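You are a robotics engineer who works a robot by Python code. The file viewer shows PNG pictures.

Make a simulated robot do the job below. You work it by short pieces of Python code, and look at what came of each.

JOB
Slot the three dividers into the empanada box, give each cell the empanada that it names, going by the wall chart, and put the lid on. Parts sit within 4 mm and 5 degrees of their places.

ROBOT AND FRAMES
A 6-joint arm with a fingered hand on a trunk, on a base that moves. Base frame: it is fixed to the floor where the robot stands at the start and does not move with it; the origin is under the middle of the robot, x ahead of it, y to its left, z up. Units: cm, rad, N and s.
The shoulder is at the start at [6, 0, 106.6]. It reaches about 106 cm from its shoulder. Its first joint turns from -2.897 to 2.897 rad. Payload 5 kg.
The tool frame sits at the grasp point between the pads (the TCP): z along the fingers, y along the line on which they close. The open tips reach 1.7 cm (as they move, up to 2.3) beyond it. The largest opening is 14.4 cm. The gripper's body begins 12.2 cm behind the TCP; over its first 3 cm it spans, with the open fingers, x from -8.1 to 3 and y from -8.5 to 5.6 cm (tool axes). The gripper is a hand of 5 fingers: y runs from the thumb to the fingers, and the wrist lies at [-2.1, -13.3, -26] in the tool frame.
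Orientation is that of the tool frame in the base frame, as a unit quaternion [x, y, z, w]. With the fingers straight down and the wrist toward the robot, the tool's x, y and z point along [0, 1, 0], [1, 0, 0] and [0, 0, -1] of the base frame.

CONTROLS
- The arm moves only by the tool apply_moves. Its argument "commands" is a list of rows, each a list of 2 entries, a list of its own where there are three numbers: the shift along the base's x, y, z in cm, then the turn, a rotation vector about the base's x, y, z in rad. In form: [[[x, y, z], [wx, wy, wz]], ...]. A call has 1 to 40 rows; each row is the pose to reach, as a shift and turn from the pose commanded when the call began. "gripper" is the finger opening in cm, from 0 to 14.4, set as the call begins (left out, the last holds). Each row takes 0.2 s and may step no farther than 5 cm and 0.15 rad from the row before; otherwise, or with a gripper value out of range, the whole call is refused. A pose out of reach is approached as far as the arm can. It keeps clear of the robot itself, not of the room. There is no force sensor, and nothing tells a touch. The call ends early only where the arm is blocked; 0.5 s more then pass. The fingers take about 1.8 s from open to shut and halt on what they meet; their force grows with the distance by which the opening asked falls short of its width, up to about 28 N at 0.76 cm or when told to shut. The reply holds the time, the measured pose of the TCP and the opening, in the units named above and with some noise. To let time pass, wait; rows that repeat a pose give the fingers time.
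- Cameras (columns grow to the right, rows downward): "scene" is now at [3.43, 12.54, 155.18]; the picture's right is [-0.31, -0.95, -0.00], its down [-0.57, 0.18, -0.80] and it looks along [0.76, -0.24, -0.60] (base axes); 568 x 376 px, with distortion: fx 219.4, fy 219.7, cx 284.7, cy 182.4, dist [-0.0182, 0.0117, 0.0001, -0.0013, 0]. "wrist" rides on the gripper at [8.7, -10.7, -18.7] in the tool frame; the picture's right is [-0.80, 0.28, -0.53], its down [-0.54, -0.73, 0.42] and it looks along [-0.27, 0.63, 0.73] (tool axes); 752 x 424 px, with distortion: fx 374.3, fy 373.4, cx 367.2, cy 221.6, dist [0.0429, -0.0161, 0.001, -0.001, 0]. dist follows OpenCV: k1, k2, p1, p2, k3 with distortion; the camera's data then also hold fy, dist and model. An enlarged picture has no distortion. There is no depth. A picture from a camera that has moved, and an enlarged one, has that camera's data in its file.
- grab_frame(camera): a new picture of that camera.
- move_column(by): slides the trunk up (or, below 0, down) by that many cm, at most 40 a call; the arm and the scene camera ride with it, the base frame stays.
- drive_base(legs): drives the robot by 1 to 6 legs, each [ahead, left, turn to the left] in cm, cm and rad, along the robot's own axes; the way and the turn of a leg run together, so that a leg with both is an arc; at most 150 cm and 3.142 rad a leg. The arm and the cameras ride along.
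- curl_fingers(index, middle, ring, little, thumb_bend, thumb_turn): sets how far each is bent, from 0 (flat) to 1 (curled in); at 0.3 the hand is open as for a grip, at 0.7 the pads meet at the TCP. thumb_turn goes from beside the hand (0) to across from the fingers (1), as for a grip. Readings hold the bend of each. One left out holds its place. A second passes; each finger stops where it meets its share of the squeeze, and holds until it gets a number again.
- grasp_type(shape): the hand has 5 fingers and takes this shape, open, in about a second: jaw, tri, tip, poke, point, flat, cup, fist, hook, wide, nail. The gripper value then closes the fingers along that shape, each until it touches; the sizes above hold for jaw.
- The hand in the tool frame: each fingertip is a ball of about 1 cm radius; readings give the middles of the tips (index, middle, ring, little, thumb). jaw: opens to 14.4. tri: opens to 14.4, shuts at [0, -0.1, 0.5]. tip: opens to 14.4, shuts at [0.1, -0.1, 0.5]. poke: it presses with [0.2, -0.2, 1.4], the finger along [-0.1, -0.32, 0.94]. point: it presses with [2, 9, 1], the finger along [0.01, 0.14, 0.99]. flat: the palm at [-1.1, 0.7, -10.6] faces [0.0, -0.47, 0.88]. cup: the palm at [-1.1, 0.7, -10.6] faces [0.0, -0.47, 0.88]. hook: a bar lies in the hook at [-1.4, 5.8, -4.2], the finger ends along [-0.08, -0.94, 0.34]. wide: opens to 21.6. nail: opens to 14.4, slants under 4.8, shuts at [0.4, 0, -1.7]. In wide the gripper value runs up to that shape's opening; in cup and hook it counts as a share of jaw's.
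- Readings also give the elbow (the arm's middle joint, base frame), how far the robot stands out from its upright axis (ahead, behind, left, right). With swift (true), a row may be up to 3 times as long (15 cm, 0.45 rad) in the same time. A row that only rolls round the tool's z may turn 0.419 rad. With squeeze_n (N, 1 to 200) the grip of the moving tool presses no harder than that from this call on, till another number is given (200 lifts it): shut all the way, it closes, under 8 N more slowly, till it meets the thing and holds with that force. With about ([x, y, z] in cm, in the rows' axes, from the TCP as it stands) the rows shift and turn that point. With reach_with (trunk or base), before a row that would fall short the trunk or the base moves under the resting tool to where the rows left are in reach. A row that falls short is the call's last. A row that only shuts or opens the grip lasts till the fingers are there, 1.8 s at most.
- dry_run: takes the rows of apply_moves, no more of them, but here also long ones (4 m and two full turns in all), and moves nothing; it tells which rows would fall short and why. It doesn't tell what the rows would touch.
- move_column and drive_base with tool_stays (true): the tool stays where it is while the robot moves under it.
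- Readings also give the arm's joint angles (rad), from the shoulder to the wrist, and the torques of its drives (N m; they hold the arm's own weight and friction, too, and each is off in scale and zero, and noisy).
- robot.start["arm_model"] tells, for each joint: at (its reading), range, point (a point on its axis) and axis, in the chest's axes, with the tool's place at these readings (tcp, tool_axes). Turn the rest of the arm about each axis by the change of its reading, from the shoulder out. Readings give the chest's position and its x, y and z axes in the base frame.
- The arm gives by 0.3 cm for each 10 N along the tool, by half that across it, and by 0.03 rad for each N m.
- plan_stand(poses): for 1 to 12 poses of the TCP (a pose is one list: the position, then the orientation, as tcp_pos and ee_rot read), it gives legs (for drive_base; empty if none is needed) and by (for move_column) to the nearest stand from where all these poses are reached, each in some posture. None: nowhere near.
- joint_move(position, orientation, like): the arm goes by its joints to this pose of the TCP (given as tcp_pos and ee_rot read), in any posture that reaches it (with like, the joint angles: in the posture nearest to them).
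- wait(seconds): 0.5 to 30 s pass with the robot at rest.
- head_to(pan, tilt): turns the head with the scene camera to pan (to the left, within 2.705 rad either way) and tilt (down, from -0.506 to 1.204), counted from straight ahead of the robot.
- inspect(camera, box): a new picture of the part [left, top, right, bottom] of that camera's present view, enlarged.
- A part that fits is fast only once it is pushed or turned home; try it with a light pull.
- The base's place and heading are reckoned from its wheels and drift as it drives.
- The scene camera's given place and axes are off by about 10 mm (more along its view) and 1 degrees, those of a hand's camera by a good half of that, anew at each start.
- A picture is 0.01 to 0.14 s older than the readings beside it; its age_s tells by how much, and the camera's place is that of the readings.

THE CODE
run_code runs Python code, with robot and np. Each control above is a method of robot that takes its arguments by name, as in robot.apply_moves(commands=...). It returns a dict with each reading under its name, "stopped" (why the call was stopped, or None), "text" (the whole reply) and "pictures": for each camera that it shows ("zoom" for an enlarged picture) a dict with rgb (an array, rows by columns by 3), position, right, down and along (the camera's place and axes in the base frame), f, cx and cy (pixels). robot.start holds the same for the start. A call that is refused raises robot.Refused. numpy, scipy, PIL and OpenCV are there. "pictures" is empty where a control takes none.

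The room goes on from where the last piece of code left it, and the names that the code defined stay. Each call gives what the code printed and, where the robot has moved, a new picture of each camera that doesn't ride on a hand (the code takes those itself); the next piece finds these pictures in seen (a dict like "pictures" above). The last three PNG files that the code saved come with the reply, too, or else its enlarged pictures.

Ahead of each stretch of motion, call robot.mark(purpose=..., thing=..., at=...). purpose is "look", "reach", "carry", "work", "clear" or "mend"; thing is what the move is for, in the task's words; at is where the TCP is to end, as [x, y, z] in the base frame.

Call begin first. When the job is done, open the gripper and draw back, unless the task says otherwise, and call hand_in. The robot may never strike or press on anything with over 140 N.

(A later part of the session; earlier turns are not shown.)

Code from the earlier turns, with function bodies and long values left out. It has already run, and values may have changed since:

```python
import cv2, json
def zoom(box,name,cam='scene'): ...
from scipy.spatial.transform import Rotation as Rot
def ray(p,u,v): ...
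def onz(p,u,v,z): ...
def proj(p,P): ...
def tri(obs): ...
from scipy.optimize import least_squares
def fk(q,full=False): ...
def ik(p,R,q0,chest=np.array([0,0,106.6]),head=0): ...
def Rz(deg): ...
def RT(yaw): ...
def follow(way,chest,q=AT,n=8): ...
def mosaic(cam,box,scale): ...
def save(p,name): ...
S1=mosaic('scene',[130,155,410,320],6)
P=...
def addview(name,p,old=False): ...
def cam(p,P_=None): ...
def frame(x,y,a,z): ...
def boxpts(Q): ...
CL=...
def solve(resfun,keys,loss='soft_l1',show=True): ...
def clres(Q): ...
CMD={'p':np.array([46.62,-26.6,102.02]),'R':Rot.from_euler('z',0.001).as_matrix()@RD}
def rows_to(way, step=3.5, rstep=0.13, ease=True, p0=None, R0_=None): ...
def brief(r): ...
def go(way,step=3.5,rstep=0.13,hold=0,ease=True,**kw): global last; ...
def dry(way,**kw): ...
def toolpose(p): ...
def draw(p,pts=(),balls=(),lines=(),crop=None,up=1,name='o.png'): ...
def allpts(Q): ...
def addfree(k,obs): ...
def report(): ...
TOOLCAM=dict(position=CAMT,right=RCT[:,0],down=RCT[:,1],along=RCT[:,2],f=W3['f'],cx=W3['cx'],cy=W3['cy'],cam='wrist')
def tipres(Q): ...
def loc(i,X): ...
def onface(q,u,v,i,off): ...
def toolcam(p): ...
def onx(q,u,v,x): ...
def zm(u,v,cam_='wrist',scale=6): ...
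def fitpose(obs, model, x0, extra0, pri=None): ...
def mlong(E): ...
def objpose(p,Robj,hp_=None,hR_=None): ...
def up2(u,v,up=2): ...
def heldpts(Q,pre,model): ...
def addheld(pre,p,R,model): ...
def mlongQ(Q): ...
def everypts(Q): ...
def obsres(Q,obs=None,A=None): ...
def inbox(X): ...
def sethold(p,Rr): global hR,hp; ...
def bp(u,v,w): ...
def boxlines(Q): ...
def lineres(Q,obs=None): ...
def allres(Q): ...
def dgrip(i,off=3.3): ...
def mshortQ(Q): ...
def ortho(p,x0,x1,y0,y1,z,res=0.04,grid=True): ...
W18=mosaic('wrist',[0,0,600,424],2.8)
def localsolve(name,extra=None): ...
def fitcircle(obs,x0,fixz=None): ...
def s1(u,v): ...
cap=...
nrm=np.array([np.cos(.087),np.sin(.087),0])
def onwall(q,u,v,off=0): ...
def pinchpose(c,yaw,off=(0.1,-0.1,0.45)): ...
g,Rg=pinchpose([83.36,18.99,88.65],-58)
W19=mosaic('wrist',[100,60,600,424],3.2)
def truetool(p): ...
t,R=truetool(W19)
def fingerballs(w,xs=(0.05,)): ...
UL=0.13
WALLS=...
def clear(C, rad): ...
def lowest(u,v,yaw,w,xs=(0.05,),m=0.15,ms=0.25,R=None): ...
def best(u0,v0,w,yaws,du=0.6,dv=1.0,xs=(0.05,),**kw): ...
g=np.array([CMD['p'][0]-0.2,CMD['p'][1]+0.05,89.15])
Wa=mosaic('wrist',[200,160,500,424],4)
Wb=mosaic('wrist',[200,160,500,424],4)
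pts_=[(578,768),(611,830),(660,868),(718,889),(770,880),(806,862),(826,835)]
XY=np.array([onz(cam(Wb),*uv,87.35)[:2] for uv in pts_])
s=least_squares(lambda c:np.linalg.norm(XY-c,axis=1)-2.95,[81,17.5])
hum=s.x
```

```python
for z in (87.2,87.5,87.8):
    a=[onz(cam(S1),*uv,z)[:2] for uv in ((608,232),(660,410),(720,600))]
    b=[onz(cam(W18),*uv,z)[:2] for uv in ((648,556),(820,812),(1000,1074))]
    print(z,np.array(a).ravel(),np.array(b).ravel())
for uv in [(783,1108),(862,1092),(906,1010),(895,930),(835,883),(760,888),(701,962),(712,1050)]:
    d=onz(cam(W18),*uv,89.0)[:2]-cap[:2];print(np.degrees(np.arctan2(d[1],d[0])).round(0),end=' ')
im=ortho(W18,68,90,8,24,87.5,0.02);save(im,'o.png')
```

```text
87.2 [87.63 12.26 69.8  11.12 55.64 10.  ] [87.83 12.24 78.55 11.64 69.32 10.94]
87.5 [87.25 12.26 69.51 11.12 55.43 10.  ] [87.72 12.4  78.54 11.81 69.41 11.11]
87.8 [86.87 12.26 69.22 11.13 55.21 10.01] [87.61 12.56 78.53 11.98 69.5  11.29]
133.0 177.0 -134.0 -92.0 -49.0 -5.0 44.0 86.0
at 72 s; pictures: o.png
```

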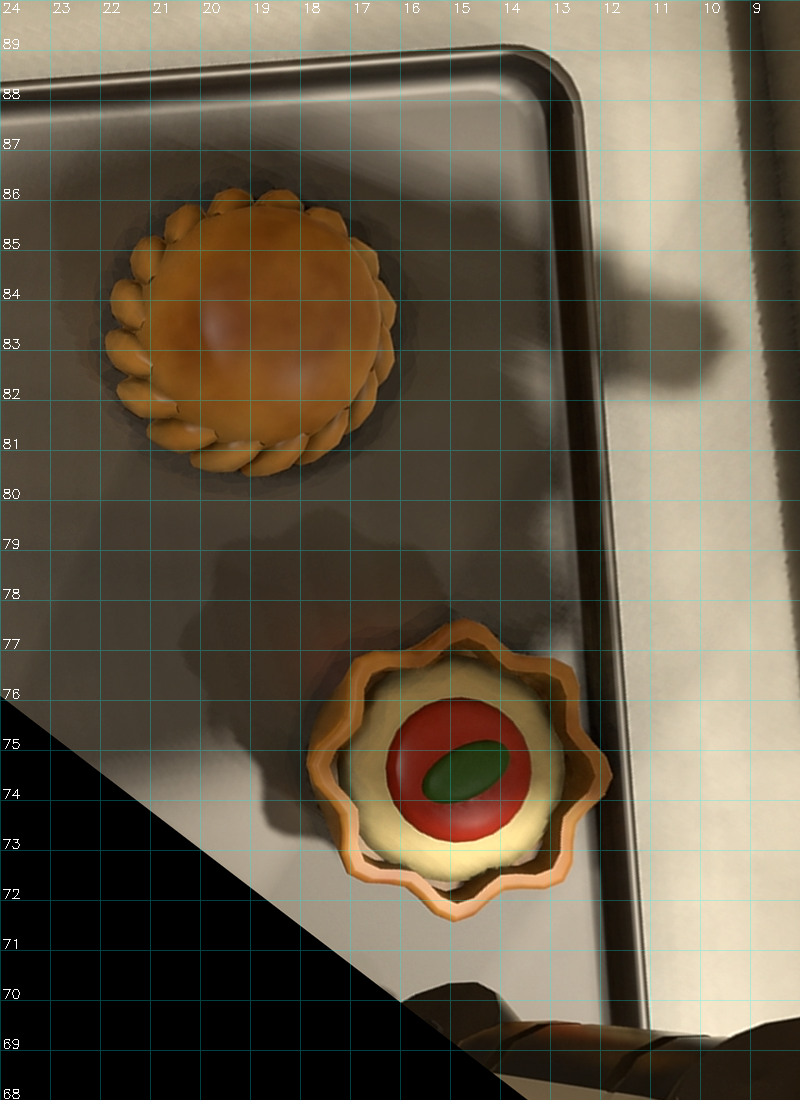

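```python
robot.mark(purpose='mend',thing='humita empanada',at=[80.8,17.0,88.4])
p=CMD['p'].copy()
r=go([(p+[-0.5,-0.3,2],RT(-55),2),([78.6,17.2,94.3],RT(-33))],gripper=3)
r=robot.grasp_type(shape='tri');last=r;brief(r)
g,Rg=pinchpose([hum[0],hum[1],87.9],-31,off=(0,-0.1,0.52))
r=go([(g+[-0.15,0,3.4],Rg,1.0)],gripper=6.5,hold=1)
W20=mosaic('wrist',[100,60,600,424],3.2);addview('W20',W20)
t,R=toolpose(W20)
draw(W20,balls=[(t+R@np.array(last['fingertips'][i]),1) for i in (0,1,4)],pts=[[hum[0]+2.95*np.cos(a),hum[1]+2.95*np.sin(a),87.34] for a in np.arange(0,6.28,.5)]+list(allpts(P).values()),name='a.png');
```

```text
t 73.3 stop None tcp [78.55, 17.29, 94.28] cmd [78.6 17.2 94.3] rot err [-0.004, -0.002, -0.0] w 2.86 
  q [-0.419, 0.323, 0.0, 1.553, -0.967, 1.155, 0.974] tau [1.04, -26.62, 1.18, -17.93, -1.61, -1.1, 0.21] chest [9.86, 0.19, 96.61] 
  tips [[0.02, 2.42, 0.58], [-1.19, -0.53, -6.65], [-3.55, -0.99, -7.87], [-5.05, -1.17, -8.87], [0.02, -2.6, 0.42]] bend [0.61, 0.93, 0.95, 0.96, 0.62, 1.0]
t 74.2 stop None tcp [78.57, 17.29, 94.28] cmd [78.6 17.2 94.3] rot err [0.001, -0.002, -0.003] w 13.35 
  q [-0.419, 0.323, 0.0, 1.552, -0.967, 1.155, 0.974] tau [0.1, -27.47, 0.91, -17.72, -1.7, -1.28, 0.2] chest [9.86, 0.19, 96.61] 
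  tips [[1.17, 7.85, 0.49], [-1.31, 7.68, 0.63], [-3.55, -0.99, -7.87], [-5.05, -1.17, -8.87], [0.03, -8.18, 0.22]] bend [0.32, 0.33, 0.95, 0.96, 0.34, 0.98]
t 76.0 stop None tcp [80.82, 16.98, 91.72] cmd [80.73 16.97 91.82] rot err [-0.004, -0.0, -0.001] w 6.5 
  q [-0.396, 0.384, 0.0, 1.531, -0.949, 1.082, 0.972] tau [1.13, -28.55, 1.32, -17.69, -1.51, -1.18, 0.21] chest [9.87, 0.19, 96.61] 
  tips [[1.21, 4.02, 0.51], [-1.24, 4.12, 0.51], [-3.5, -1.02, -8.0], [-5.14, -1.05, -8.87], [-0.03, -4.27, 0.44]] bend [0.53, 0.53, 0.96, 0.97, 0.51, 1.0]
at 76 s; pictures: scene, a.png
```

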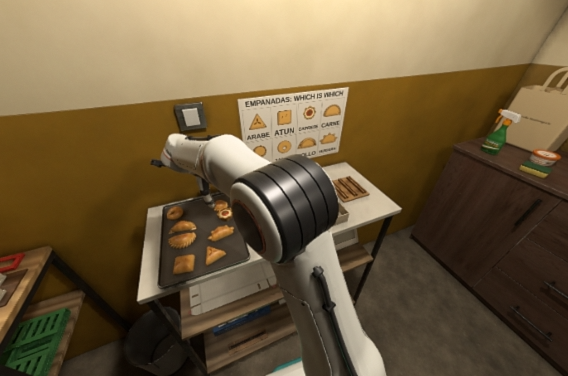

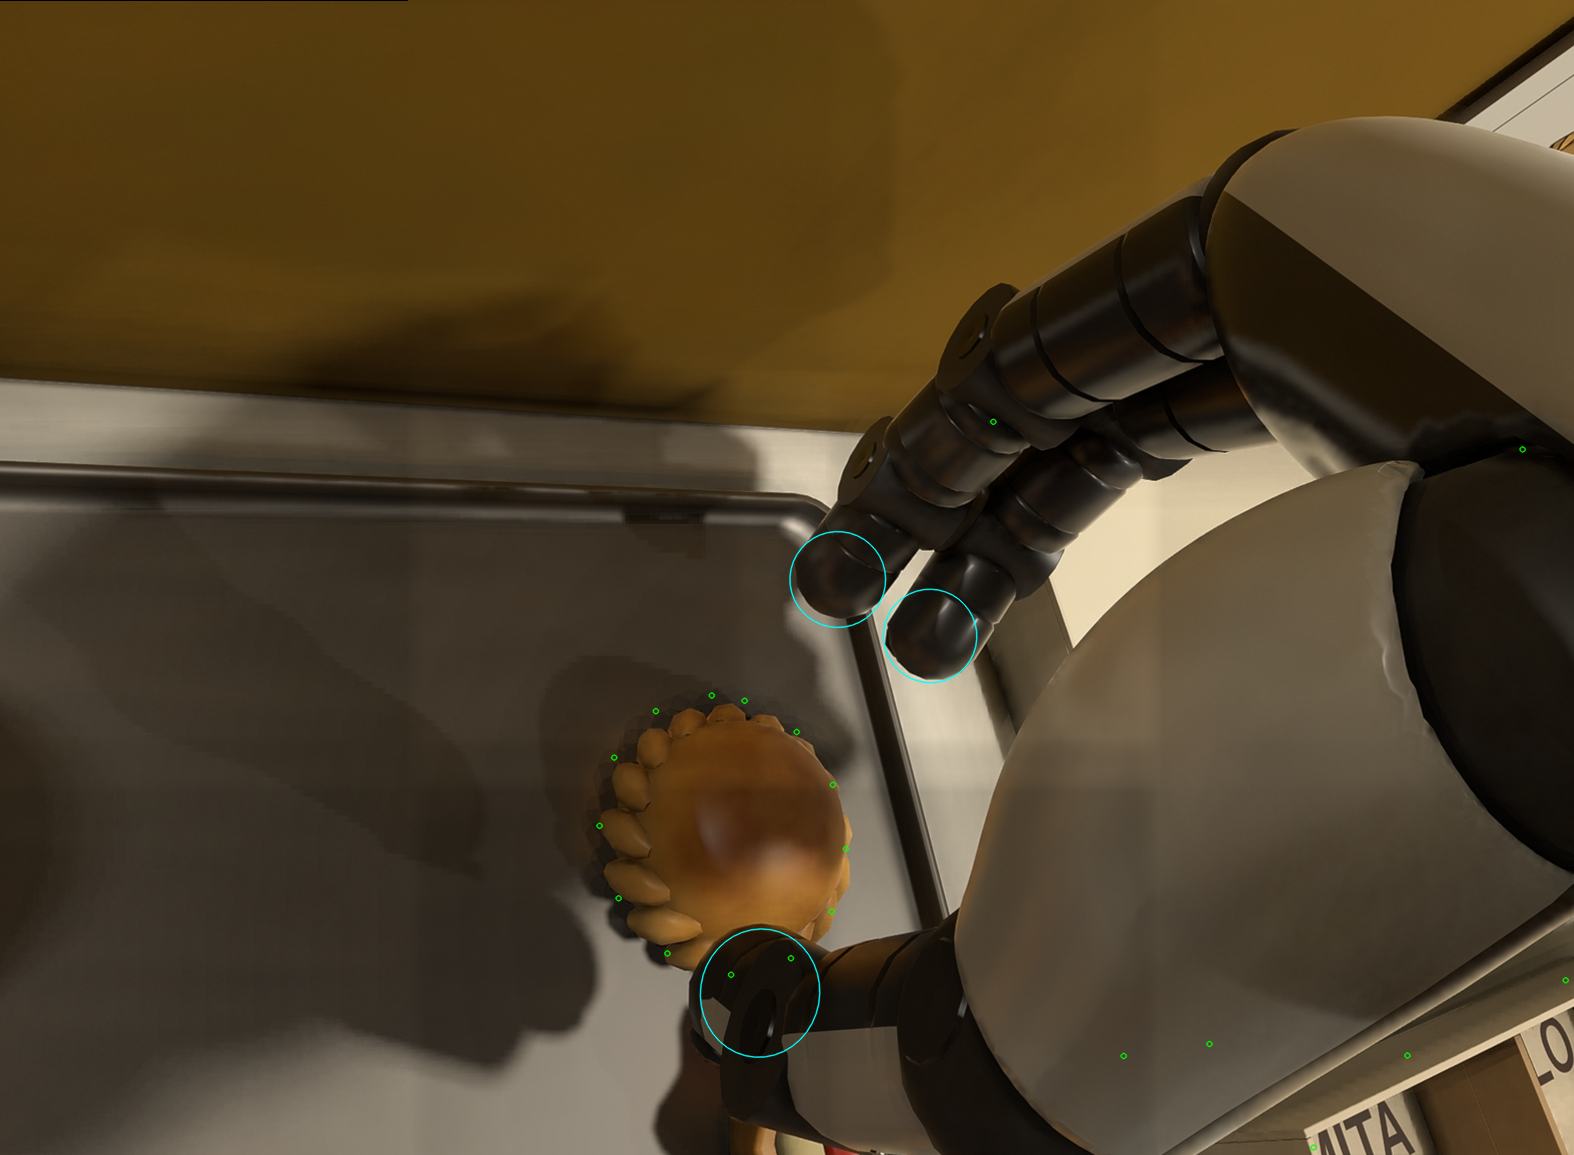

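```python
pts_=[(601,820),(604,871),(628,917),(666,956),(613,778),(638,742),(672,716),(722,703),(768,714),(852,832),(849,882)]
XY=np.array([onz(cam(W20),*uv,87.35)[:2] for uv in pts_])
s=least_squares(lambda c:np.linalg.norm(XY-c[:2],axis=1)-c[2],[81,17.5,2.9]);print(s.x,s.fun)
t,R=truetool(W20);print(t,t-CMD['p'])
want=np.array([*s.x[:2],0])-Rg@np.array([0,-0.2,0]);g=CMD['p']+np.array([want[0]-t[0],want[1]-t[1],0]);g[2]=88.47;print(g)
r=go([(g,Rg,1.1)])
Wa=mosaic('wrist',[200,160,500,424],4);save(Wa,'a.png')
Sa=mosaic('scene',[180,175,275,238],6);save(cv2.resize(Sa['rgb'],None,fx=2,fy=2,interpolation=cv2.INTER_CUBIC),'o.png')
```

```text
[80.58 16.92  2.98] [ 0.06  0.09 -0.01 -0.07  0.   -0.06 -0.06  0.    0.03  0.05 -0.04]
[80.92 16.94 91.76] [ 0.18 -0.03 -0.06]
[80.57 16.85 88.47]
t 77.5 stop None tcp [80.55, 16.83, 88.32] cmd [80.57 16.85 88.47] rot err [-0.004, -0.0, -0.001] w 6.45 
  q [-0.396, 0.407, 0.0, 1.583, -0.965, 1.012, 1.052] tau [1.31, -28.26, 1.19, -17.67, -1.38, -1.18, 0.18] chest [9.87, 0.19, 96.61] 
  tips [[1.26, 4.28, 0.58], [-1.13, 4.13, 0.5], [-3.51, -0.98, -7.93], [-5.22, -1.2, -8.81], [0.05, -4.4, 0.41]] bend [0.52, 0.52, 0.95, 0.96, 0.52, 1.0]
at 78 s; pictures: scene, a.png, o.png
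```

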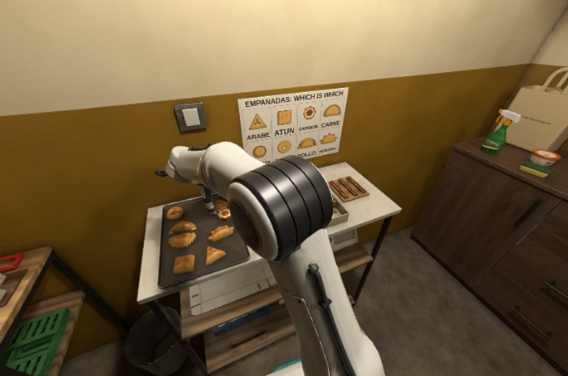

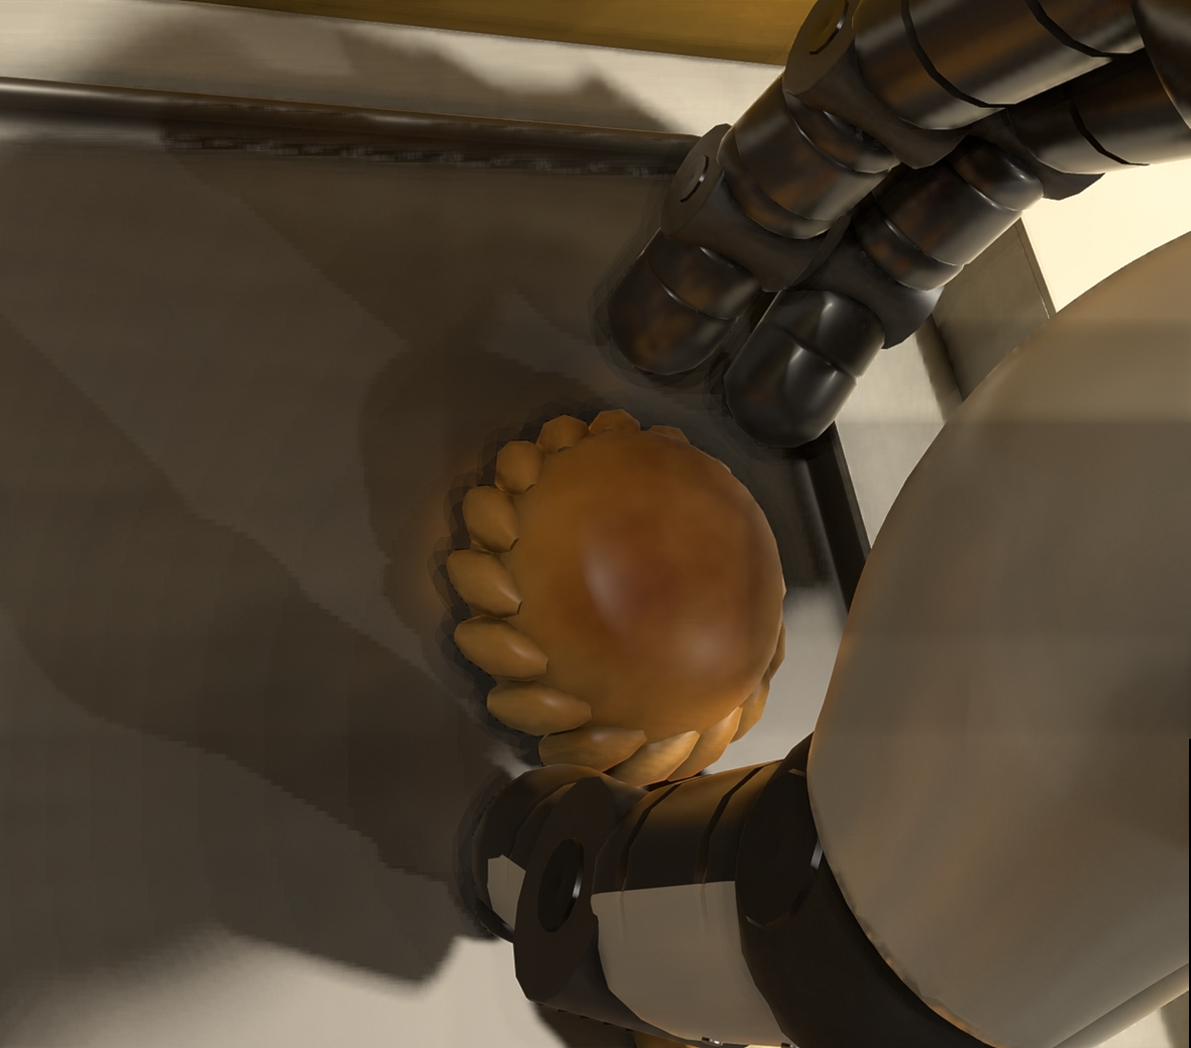

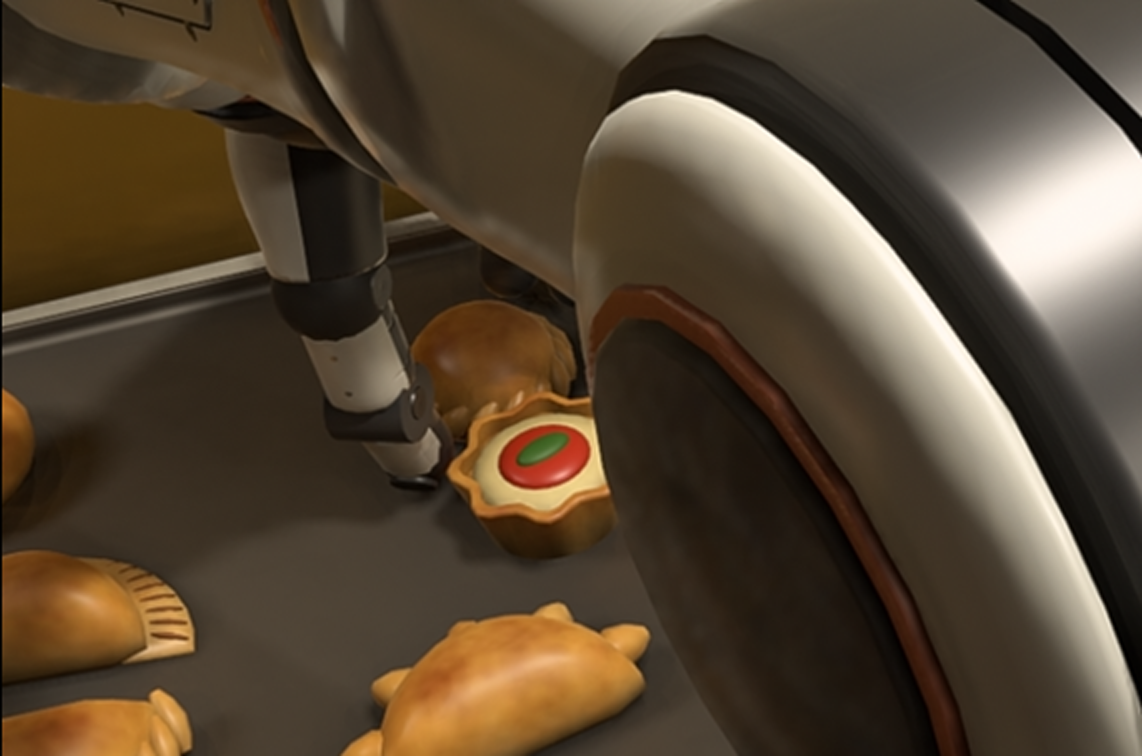

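```python
r=go([(g,Rg)],gripper=4.6,squeeze_n=7)
Wa=mosaic('wrist',[200,160,500,424],4);save(Wa,'a.png')
Sa=mosaic('scene',[180,175,275,238],6);save(cv2.resize(Sa['rgb'],None,fx=2,fy=2,interpolation=cv2.INTER_CUBIC),'o.png')
```

```text
t 79.0 stop None tcp [80.7, 16.94, 88.47] cmd [80.57 16.85 88.47] rot err [-0.002, -0.001, -0.001] w 4.73 
  q [-0.394, 0.407, 0.0, 1.581, -0.965, 1.012, 1.052] tau [0.62, -27.98, 1.21, -16.41, -1.48, -0.82, 0.13] chest [9.86, 0.19, 96.61] 
  tips [[1.21, 3.07, 0.59], [-1.22, 3.3, 0.55], [-3.57, -0.96, -8.75], [-5.01, -0.96, -9.5], [-0.05, -3.41, 0.38]] bend [0.58, 0.58, 0.99, 1.0, 0.56, 1.0]
at 79 s; pictures: scene, a.png, o.png
```

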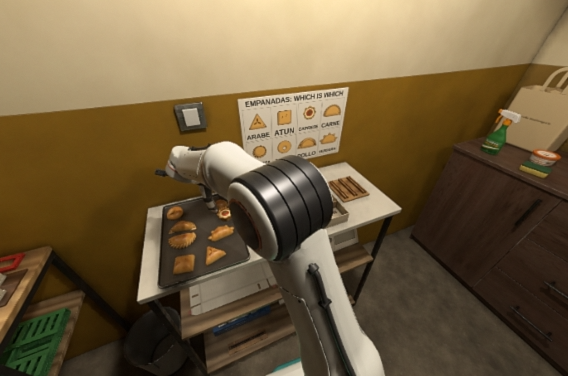

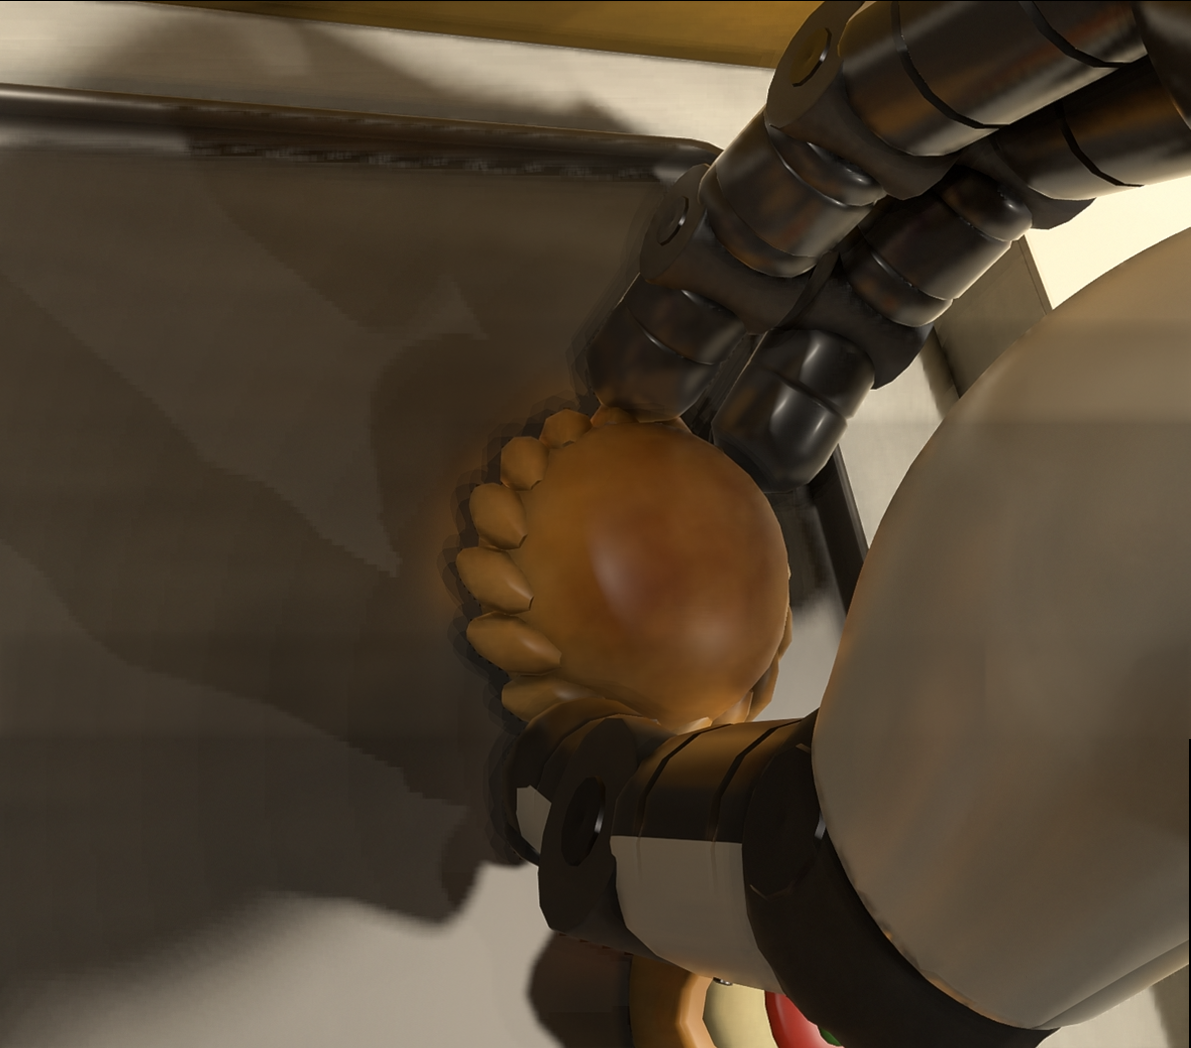

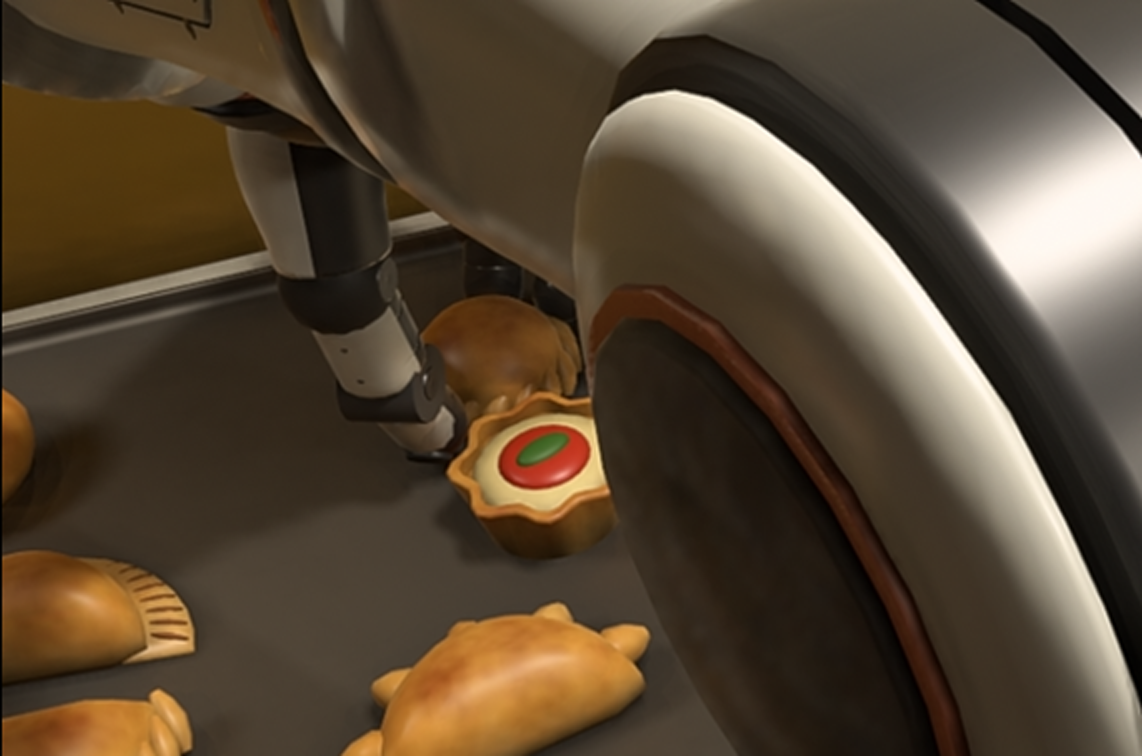

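```python
robot.mark(purpose='carry',thing='humita empanada',at=bp(3.9,10.3,4).tolist())
r=go([(g+[0,0,1.6],Rg,0.6)],ease=False)
Wa=mosaic('wrist',[200,160,500,424],4);save(Wa,'a.png')
Sa=mosaic('scene',[180,175,275,238],6);save(cv2.resize(Sa['rgb'],None,fx=2,fy=2,interpolation=cv2.INTER_CUBIC),'o.png')
```

```text
t 80.1 stop None tcp [80.53, 16.84, 90.07] cmd [80.57 16.85 90.07] rot err [-0.004, -0.0, -0.001] w 4.28 
  q [-0.394, 0.389, 0.0, 1.566, -0.956, 1.042, 1.016] tau [0.87, -27.71, 1.67, -17.8, -1.52, -1.2, 0.23] chest [9.86, 0.19, 96.61] 
  tips [[1.23, 3.15, 0.6], [-1.14, 3.33, 0.58], [-3.5, -1.03, -8.0], [-5.05, -1.16, -8.91], [-0.09, -3.34, 0.58]] bend [0.57, 0.57, 0.96, 0.97, 0.58, 1.0]
at 80 s; pictures: scene, a.png, o.png
```

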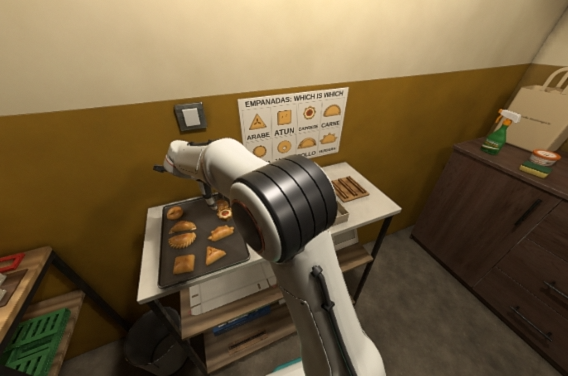

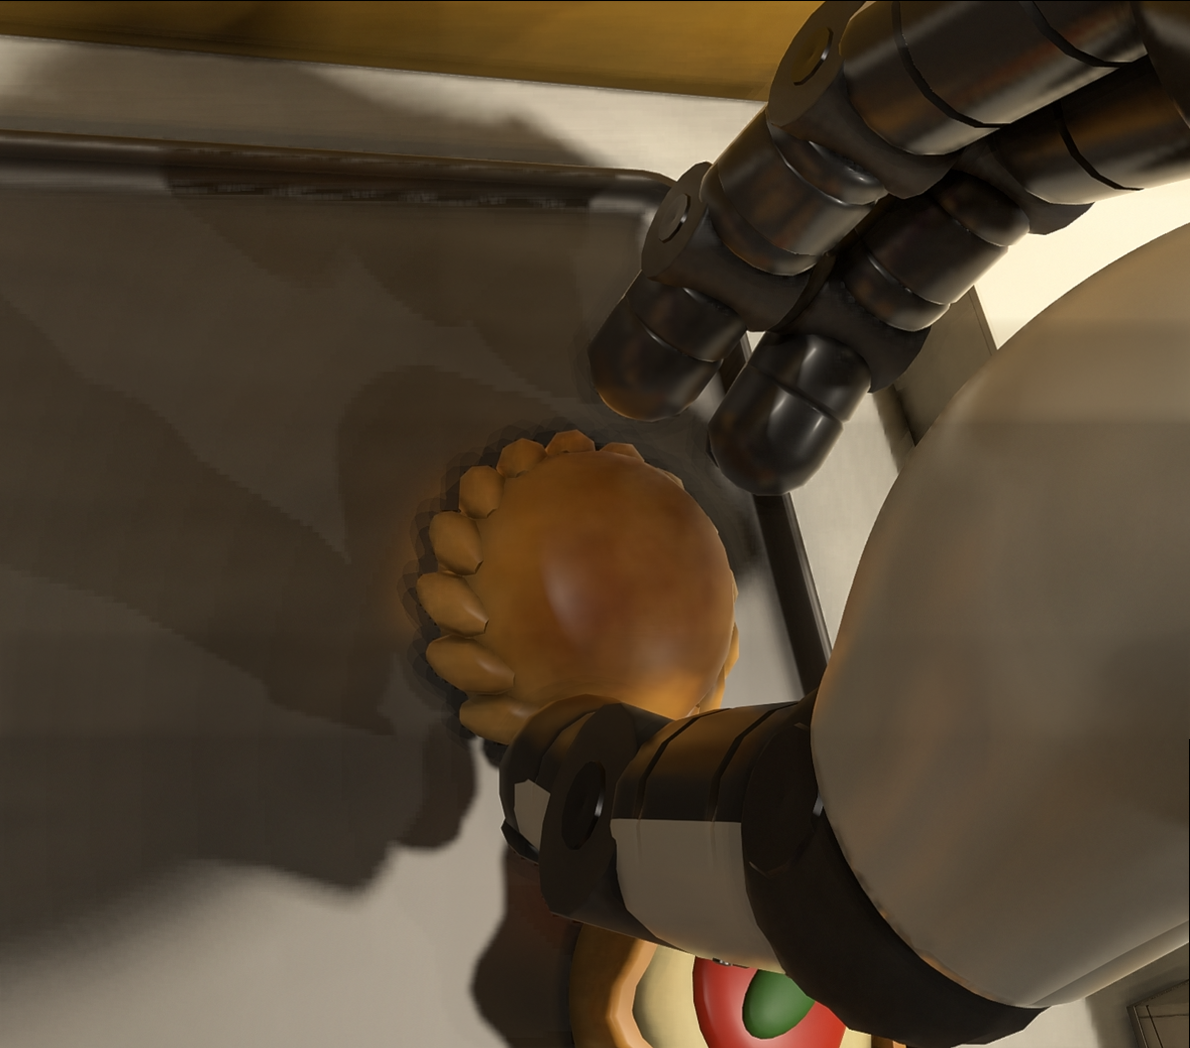

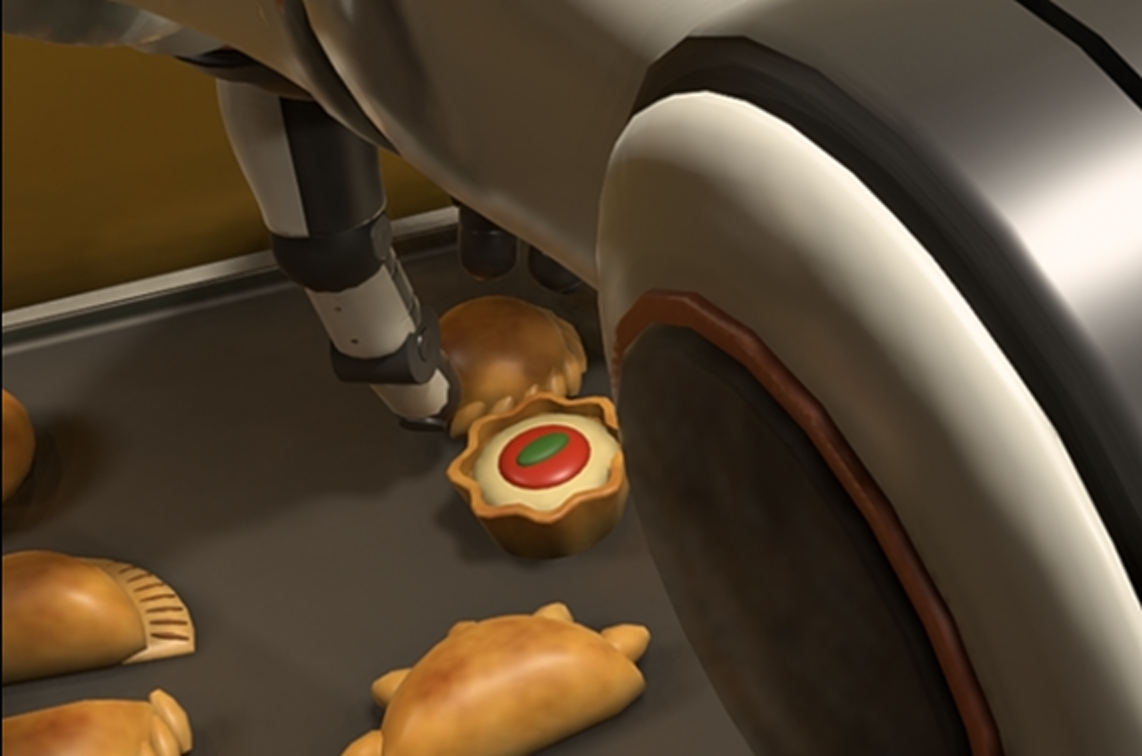

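```python
def circ(p,pts_,z,c0):
    XY=np.array([onz(cam(p),*uv,z)[:2] for uv in pts_])
    s=least_squares(lambda c:np.linalg.norm(XY-c[:2],axis=1)-c[2],c0);print('circ',s.x,np.abs(s.fun).max().round(2));return s.x
c=circ(Wa,[(418,590),(427,650),(460,715),(430,527),(460,482),(500,450),(570,429),(625,442),(738,590),(739,650)],87.35,[81,17,3])
t,R=truetool(Wa);print(t,t-CMD['p'],'in tool',R.T@(np.array([c[0],c[1],87.35])-t))
for uv in((0,36),(400,66),(760,100)): Y=onz(cam(Wa),*uv,P['zt']);print('table far',Y@nrm)
```

```text
circ [80.69 16.47  3.03] 0.08
[80.7  16.71 90.07] [ 0.13 -0.14 -0.  ] in tool [-0.2   0.11  2.72]
table far 92.37861438668065
table far 92.48978878184333
table far 92.44326592062903
at 80 s; pictures: none, as the robot has not moved
```

```python
robot.mark(purpose='mend',thing='humita empanada',at=[80.7,16.7,88.5])
g=np.array([CMD['p'][0]+0.08,CMD['p'][1]-0.15,88.58])
r=go([(g+[0,0,1.2],Rg,0.15),(g,Rg,0.6)],gripper=5.9,ease=False)
r=go([(g,Rg)],gripper=3.2,squeeze_n=9)
Wa=mosaic('wrist',[200,160,500,424],4);save(Wa,'a.png')
Sa=mosaic('scene',[180,175,275,238],6);save(cv2.resize(Sa['rgb'],None,fx=2,fy=2,interpolation=cv2.INTER_CUBIC),'o.png')
```

```text
t 81.5 stop None tcp [80.75, 16.66, 88.49] cmd [80.65 16.7  88.58] rot err [-0.004, -0.0, -0.001] w 5.53 
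  q [-0.391, 0.403, 0.0, 1.581, -0.962, 1.011, 1.045] tau [0.66, -28.69, 1.15, -17.62, -1.35, -1.12, 0.22] chest [9.87, 0.19, 96.61] 
  tips [[1.14, 3.94, 0.64], [-1.17, 4.01, 0.52], [-3.54, -1.01, -7.75], [-5.25, -1.2, -8.82], [-0.06, -4.11, 0.55]] bend [0.53, 0.54, 0.95, 0.96, 0.55, 1.0]
t 82.6 stop None tcp [80.9, 16.61, 88.6] cmd [80.65 16.7  88.58] rot err [-0.002, -0.001, -0.001] w 4.43 
  q [-0.389, 0.403, 0.0, 1.58, -0.962, 1.012, 1.044] tau [0.78, -27.04, 1.35, -16.69, -1.29, -0.88, 0.19] chest [9.85, 0.19, 96.61] 
  tips [[1.37, 3.22, 0.52], [-1.23, 3.24, 0.5], [-3.52, -0.81, -8.56], [-5.13, -1.09, -9.41], [0.0, -3.18, 0.42]] bend [0.58, 0.57, 0.98, 0.99, 0.58, 1.0]
at 83 s; pictures: scene, a.png, o.png
```

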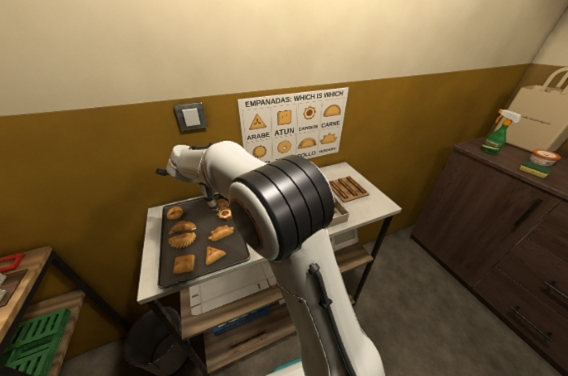

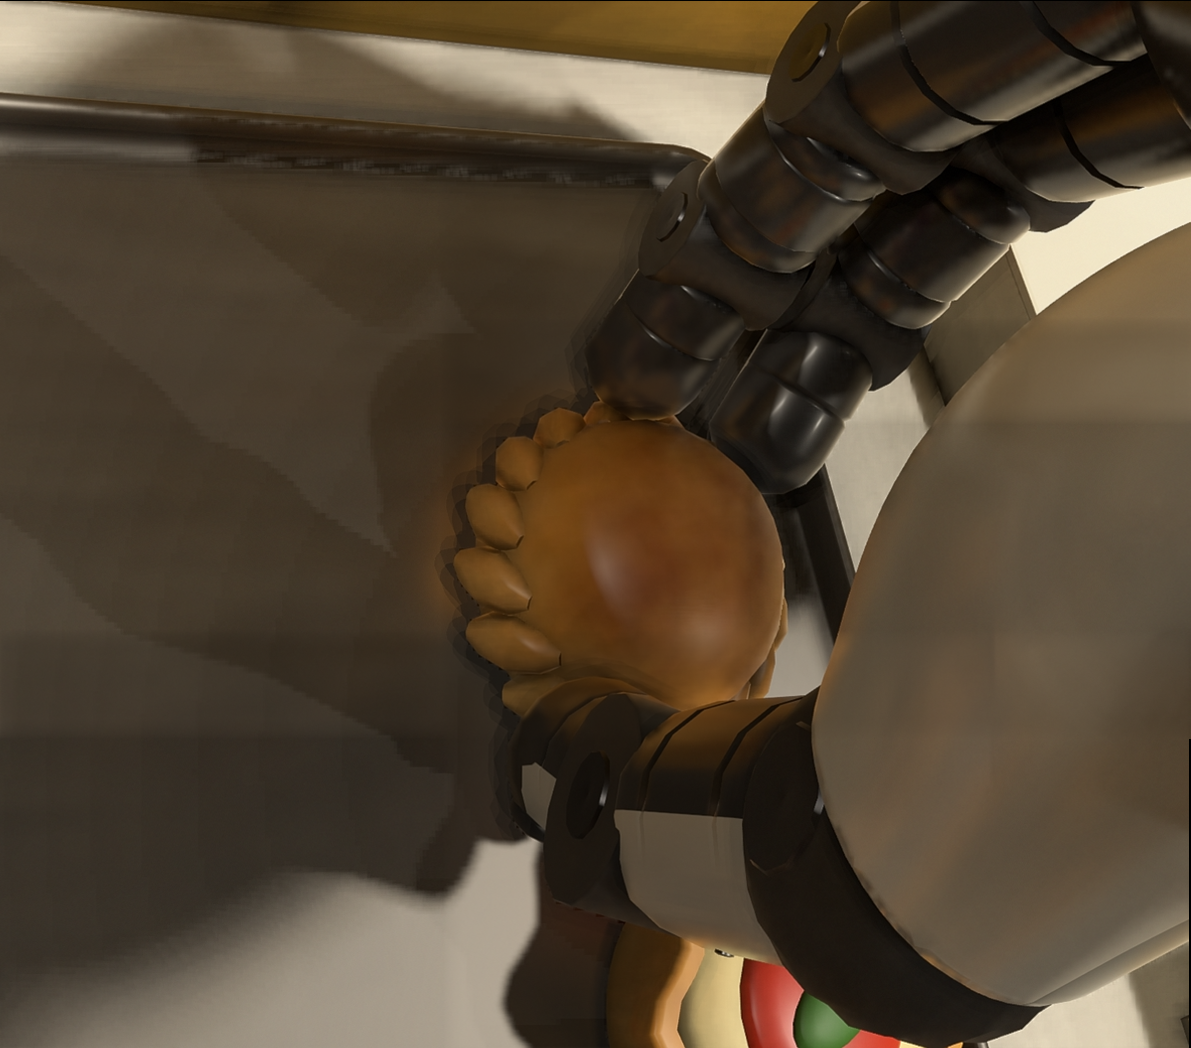

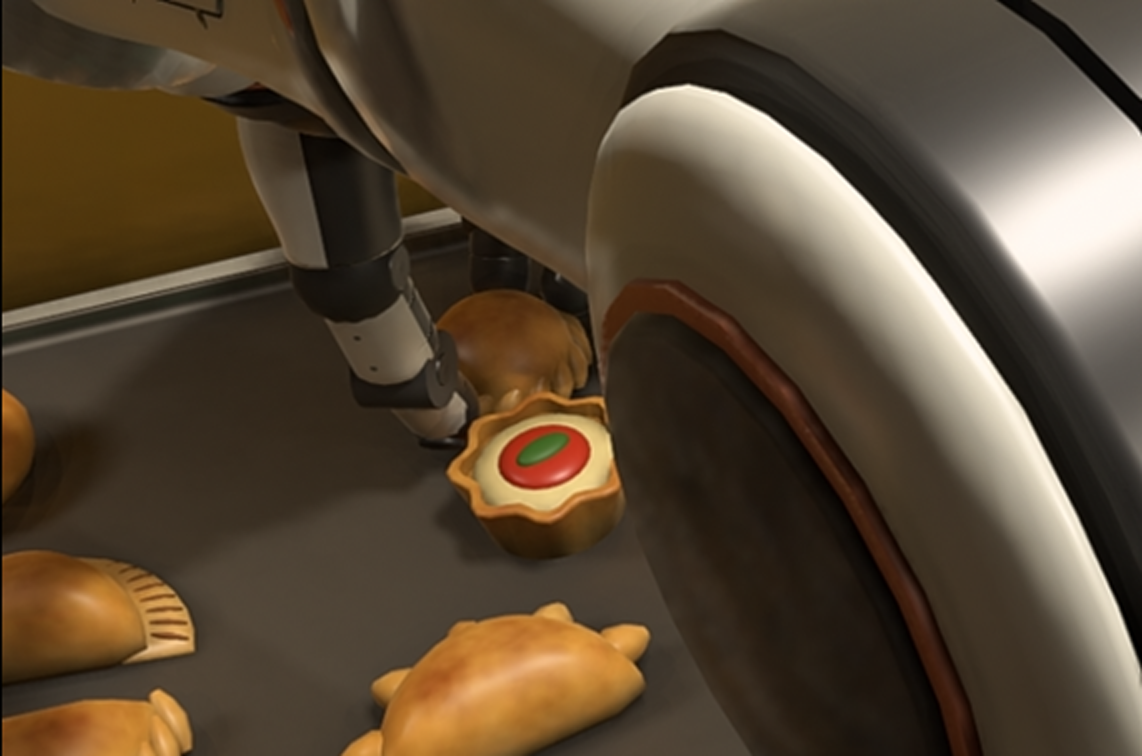

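```python
robot.mark(purpose='carry',thing='humita empanada',at=bp(3.9,10.3,4).tolist())
r=go([(g+[0,0,1.5],Rg,0.5)],ease=False)
Wa=mosaic('wrist',[200,160,500,424],4);save(Wa,'a.png')
Sa=mosaic('scene',[180,175,275,238],6);save(cv2.resize(Sa['rgb'],None,fx=2,fy=2,interpolation=cv2.INTER_CUBIC),'o.png')
```

```text
t 83.7 stop None tcp [80.68, 16.74, 90.01] cmd [80.65 16.7  90.08] rot err [-0.004, -0.0, -0.001] w 3.37 
  q [-0.393, 0.394, 0.0, 1.56, -0.955, 1.042, 1.012] tau [1.03, -28.32, 1.6, -18.11, -1.42, -1.16, 0.19] chest [9.86, 0.19, 96.61] 
  tips [[1.22, 2.58, 0.5], [-1.17, 2.68, 0.54], [-3.44, -1.01, -8.13], [-5.2, -1.27, -8.89], [0.04, -2.6, 0.41]] bend [0.61, 0.61, 0.96, 0.97, 0.61, 1.0]
at 84 s; pictures: scene, a.png, o.png
```

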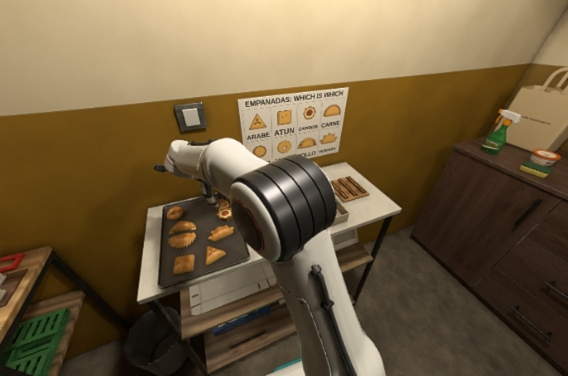

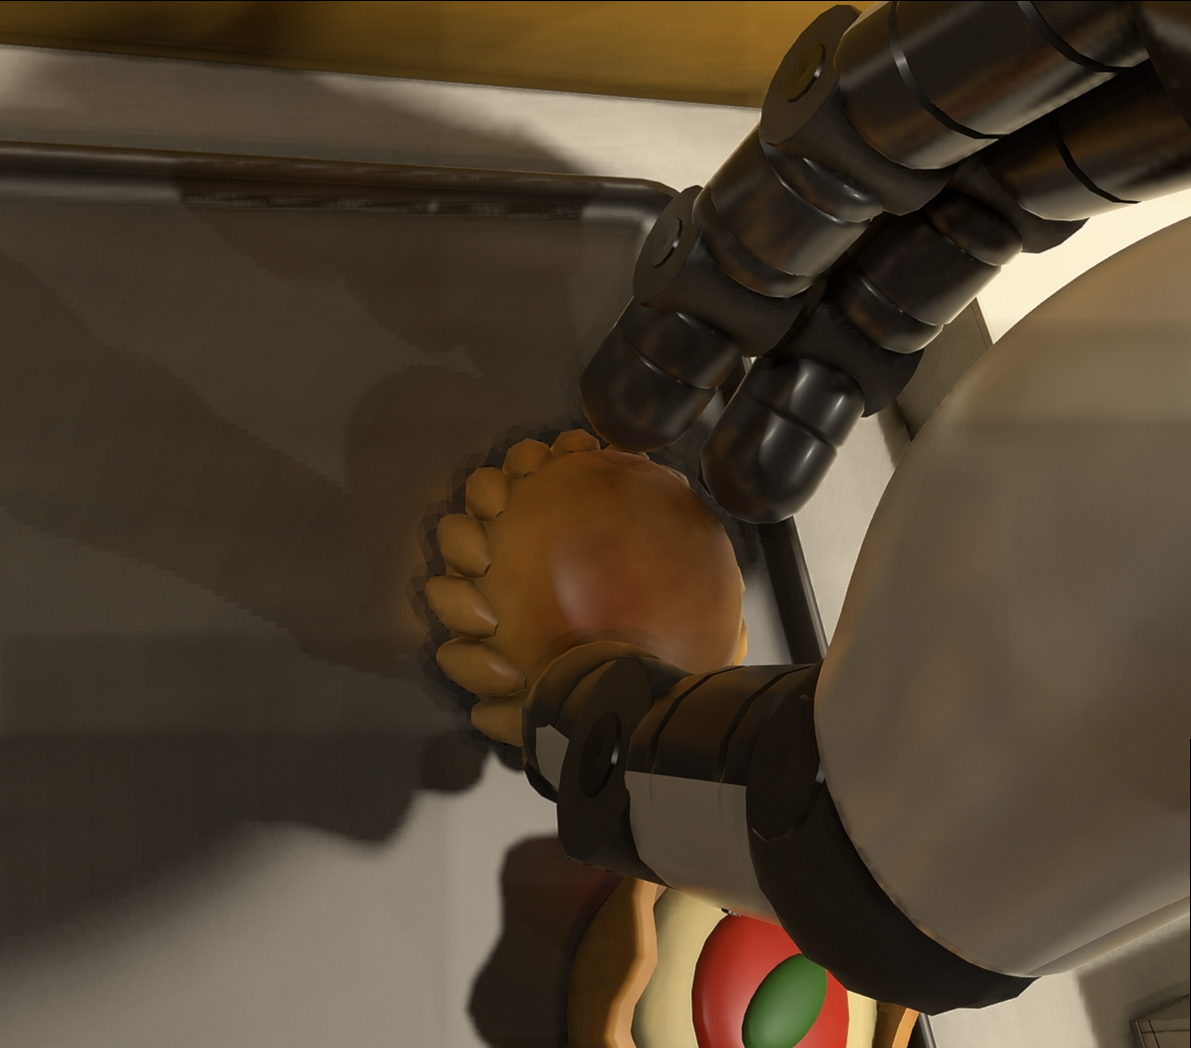

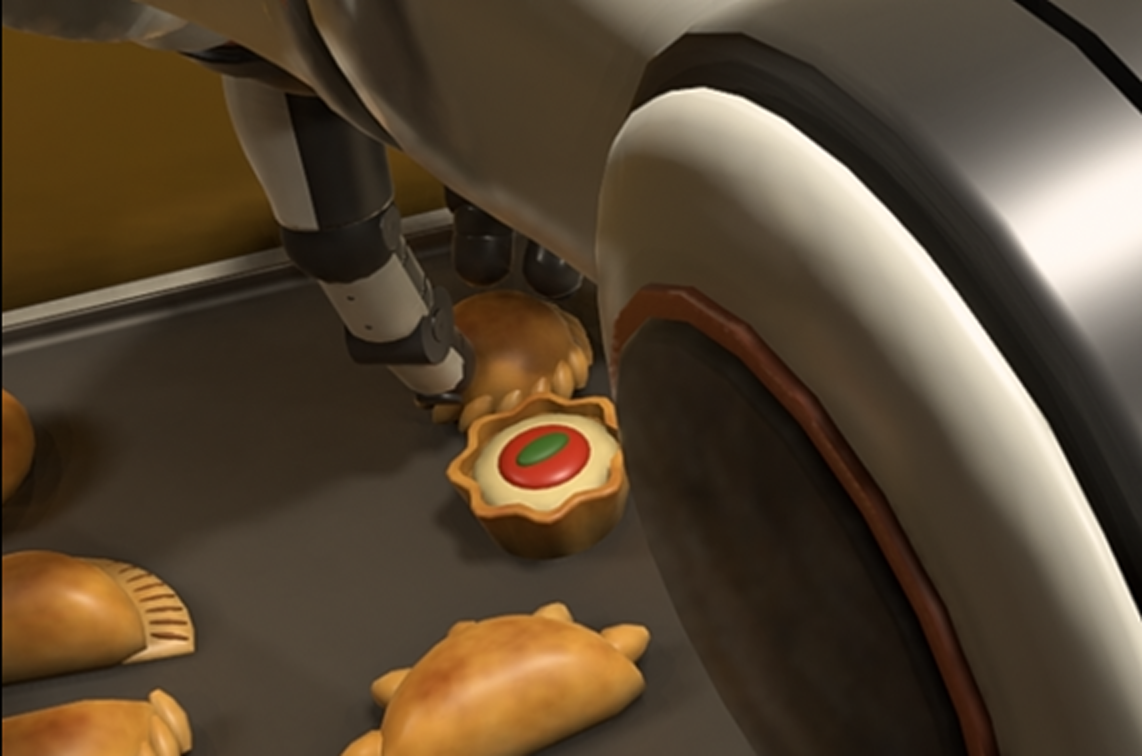

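```python
Sb=mosaic('scene',[190,183,245,225],6)
im=S1['rgb'][240:330,450:570];save(cv2.resize(im,None,fx=10,fy=10,interpolation=cv2.INTER_CUBIC),'a.png')
def contour(p,box,thr=25):
    x0,y0,x1,y1=box;im=cv2.resize(p['rgb'][y0:y1,x0:x1],None,fx=4,fy=4,interpolation=cv2.INTER_CUBIC).astype(int)
    m=((im[...,0]-im[...,2])>thr).astype(np.uint8)
    cs,_=cv2.findContours(m,cv2.RETR_EXTERNAL,cv2.CHAIN_APPROX_NONE);c=max(cs,key=len)[:,0]
    return (c+.5)/4-.5+[x0,y0]
c=contour(S1,(455,240,565,326),60)
q=cam(S1);C=np.array([83.36,18.96,86.8])
D=np.array([ray(q,*uv)[1] for uv in c[::3]]);d0=(C+[0,0,1.5]-q['position']);L=np.linalg.norm(d0);d0/=L
ex=np.cross(d0,[0,0,1]);ex/=np.linalg.norm(ex);ey=np.cross(ex,d0)
X=q['position']+D*(L/(D@d0))[:,None]-C;xy=np.stack([X@ex,X@ey],1)
el=np.arcsin(-d0[2]);print(np.degrees(el))
for th in range(0,91,10):
    a=np.radians(th);h=[(xy@[s*np.cos(a),np.sin(a)]).max() for s in(1,-1)]
    print('normal elev %.0f'%np.degrees(np.arcsin(np.sin(a)*np.cos(el))),np.round(h,2))
```

```text
39.15851448709493
normal elev 0 [2.69 3.01]
normal elev 8 [2.76 3.07]
normal elev 15 [2.8  3.11]
normal elev 23 [2.82 3.11]
normal elev 30 [2.82 3.04]
normal elev 36 [2.76 2.97]
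normal elev 42 [2.83 3.  ]
normal elev 47 [2.9  3.02]
normal elev 50 [2.95 3.01]
normal elev 51 [2.98 2.98]
at 84 s; pictures: a.png
```

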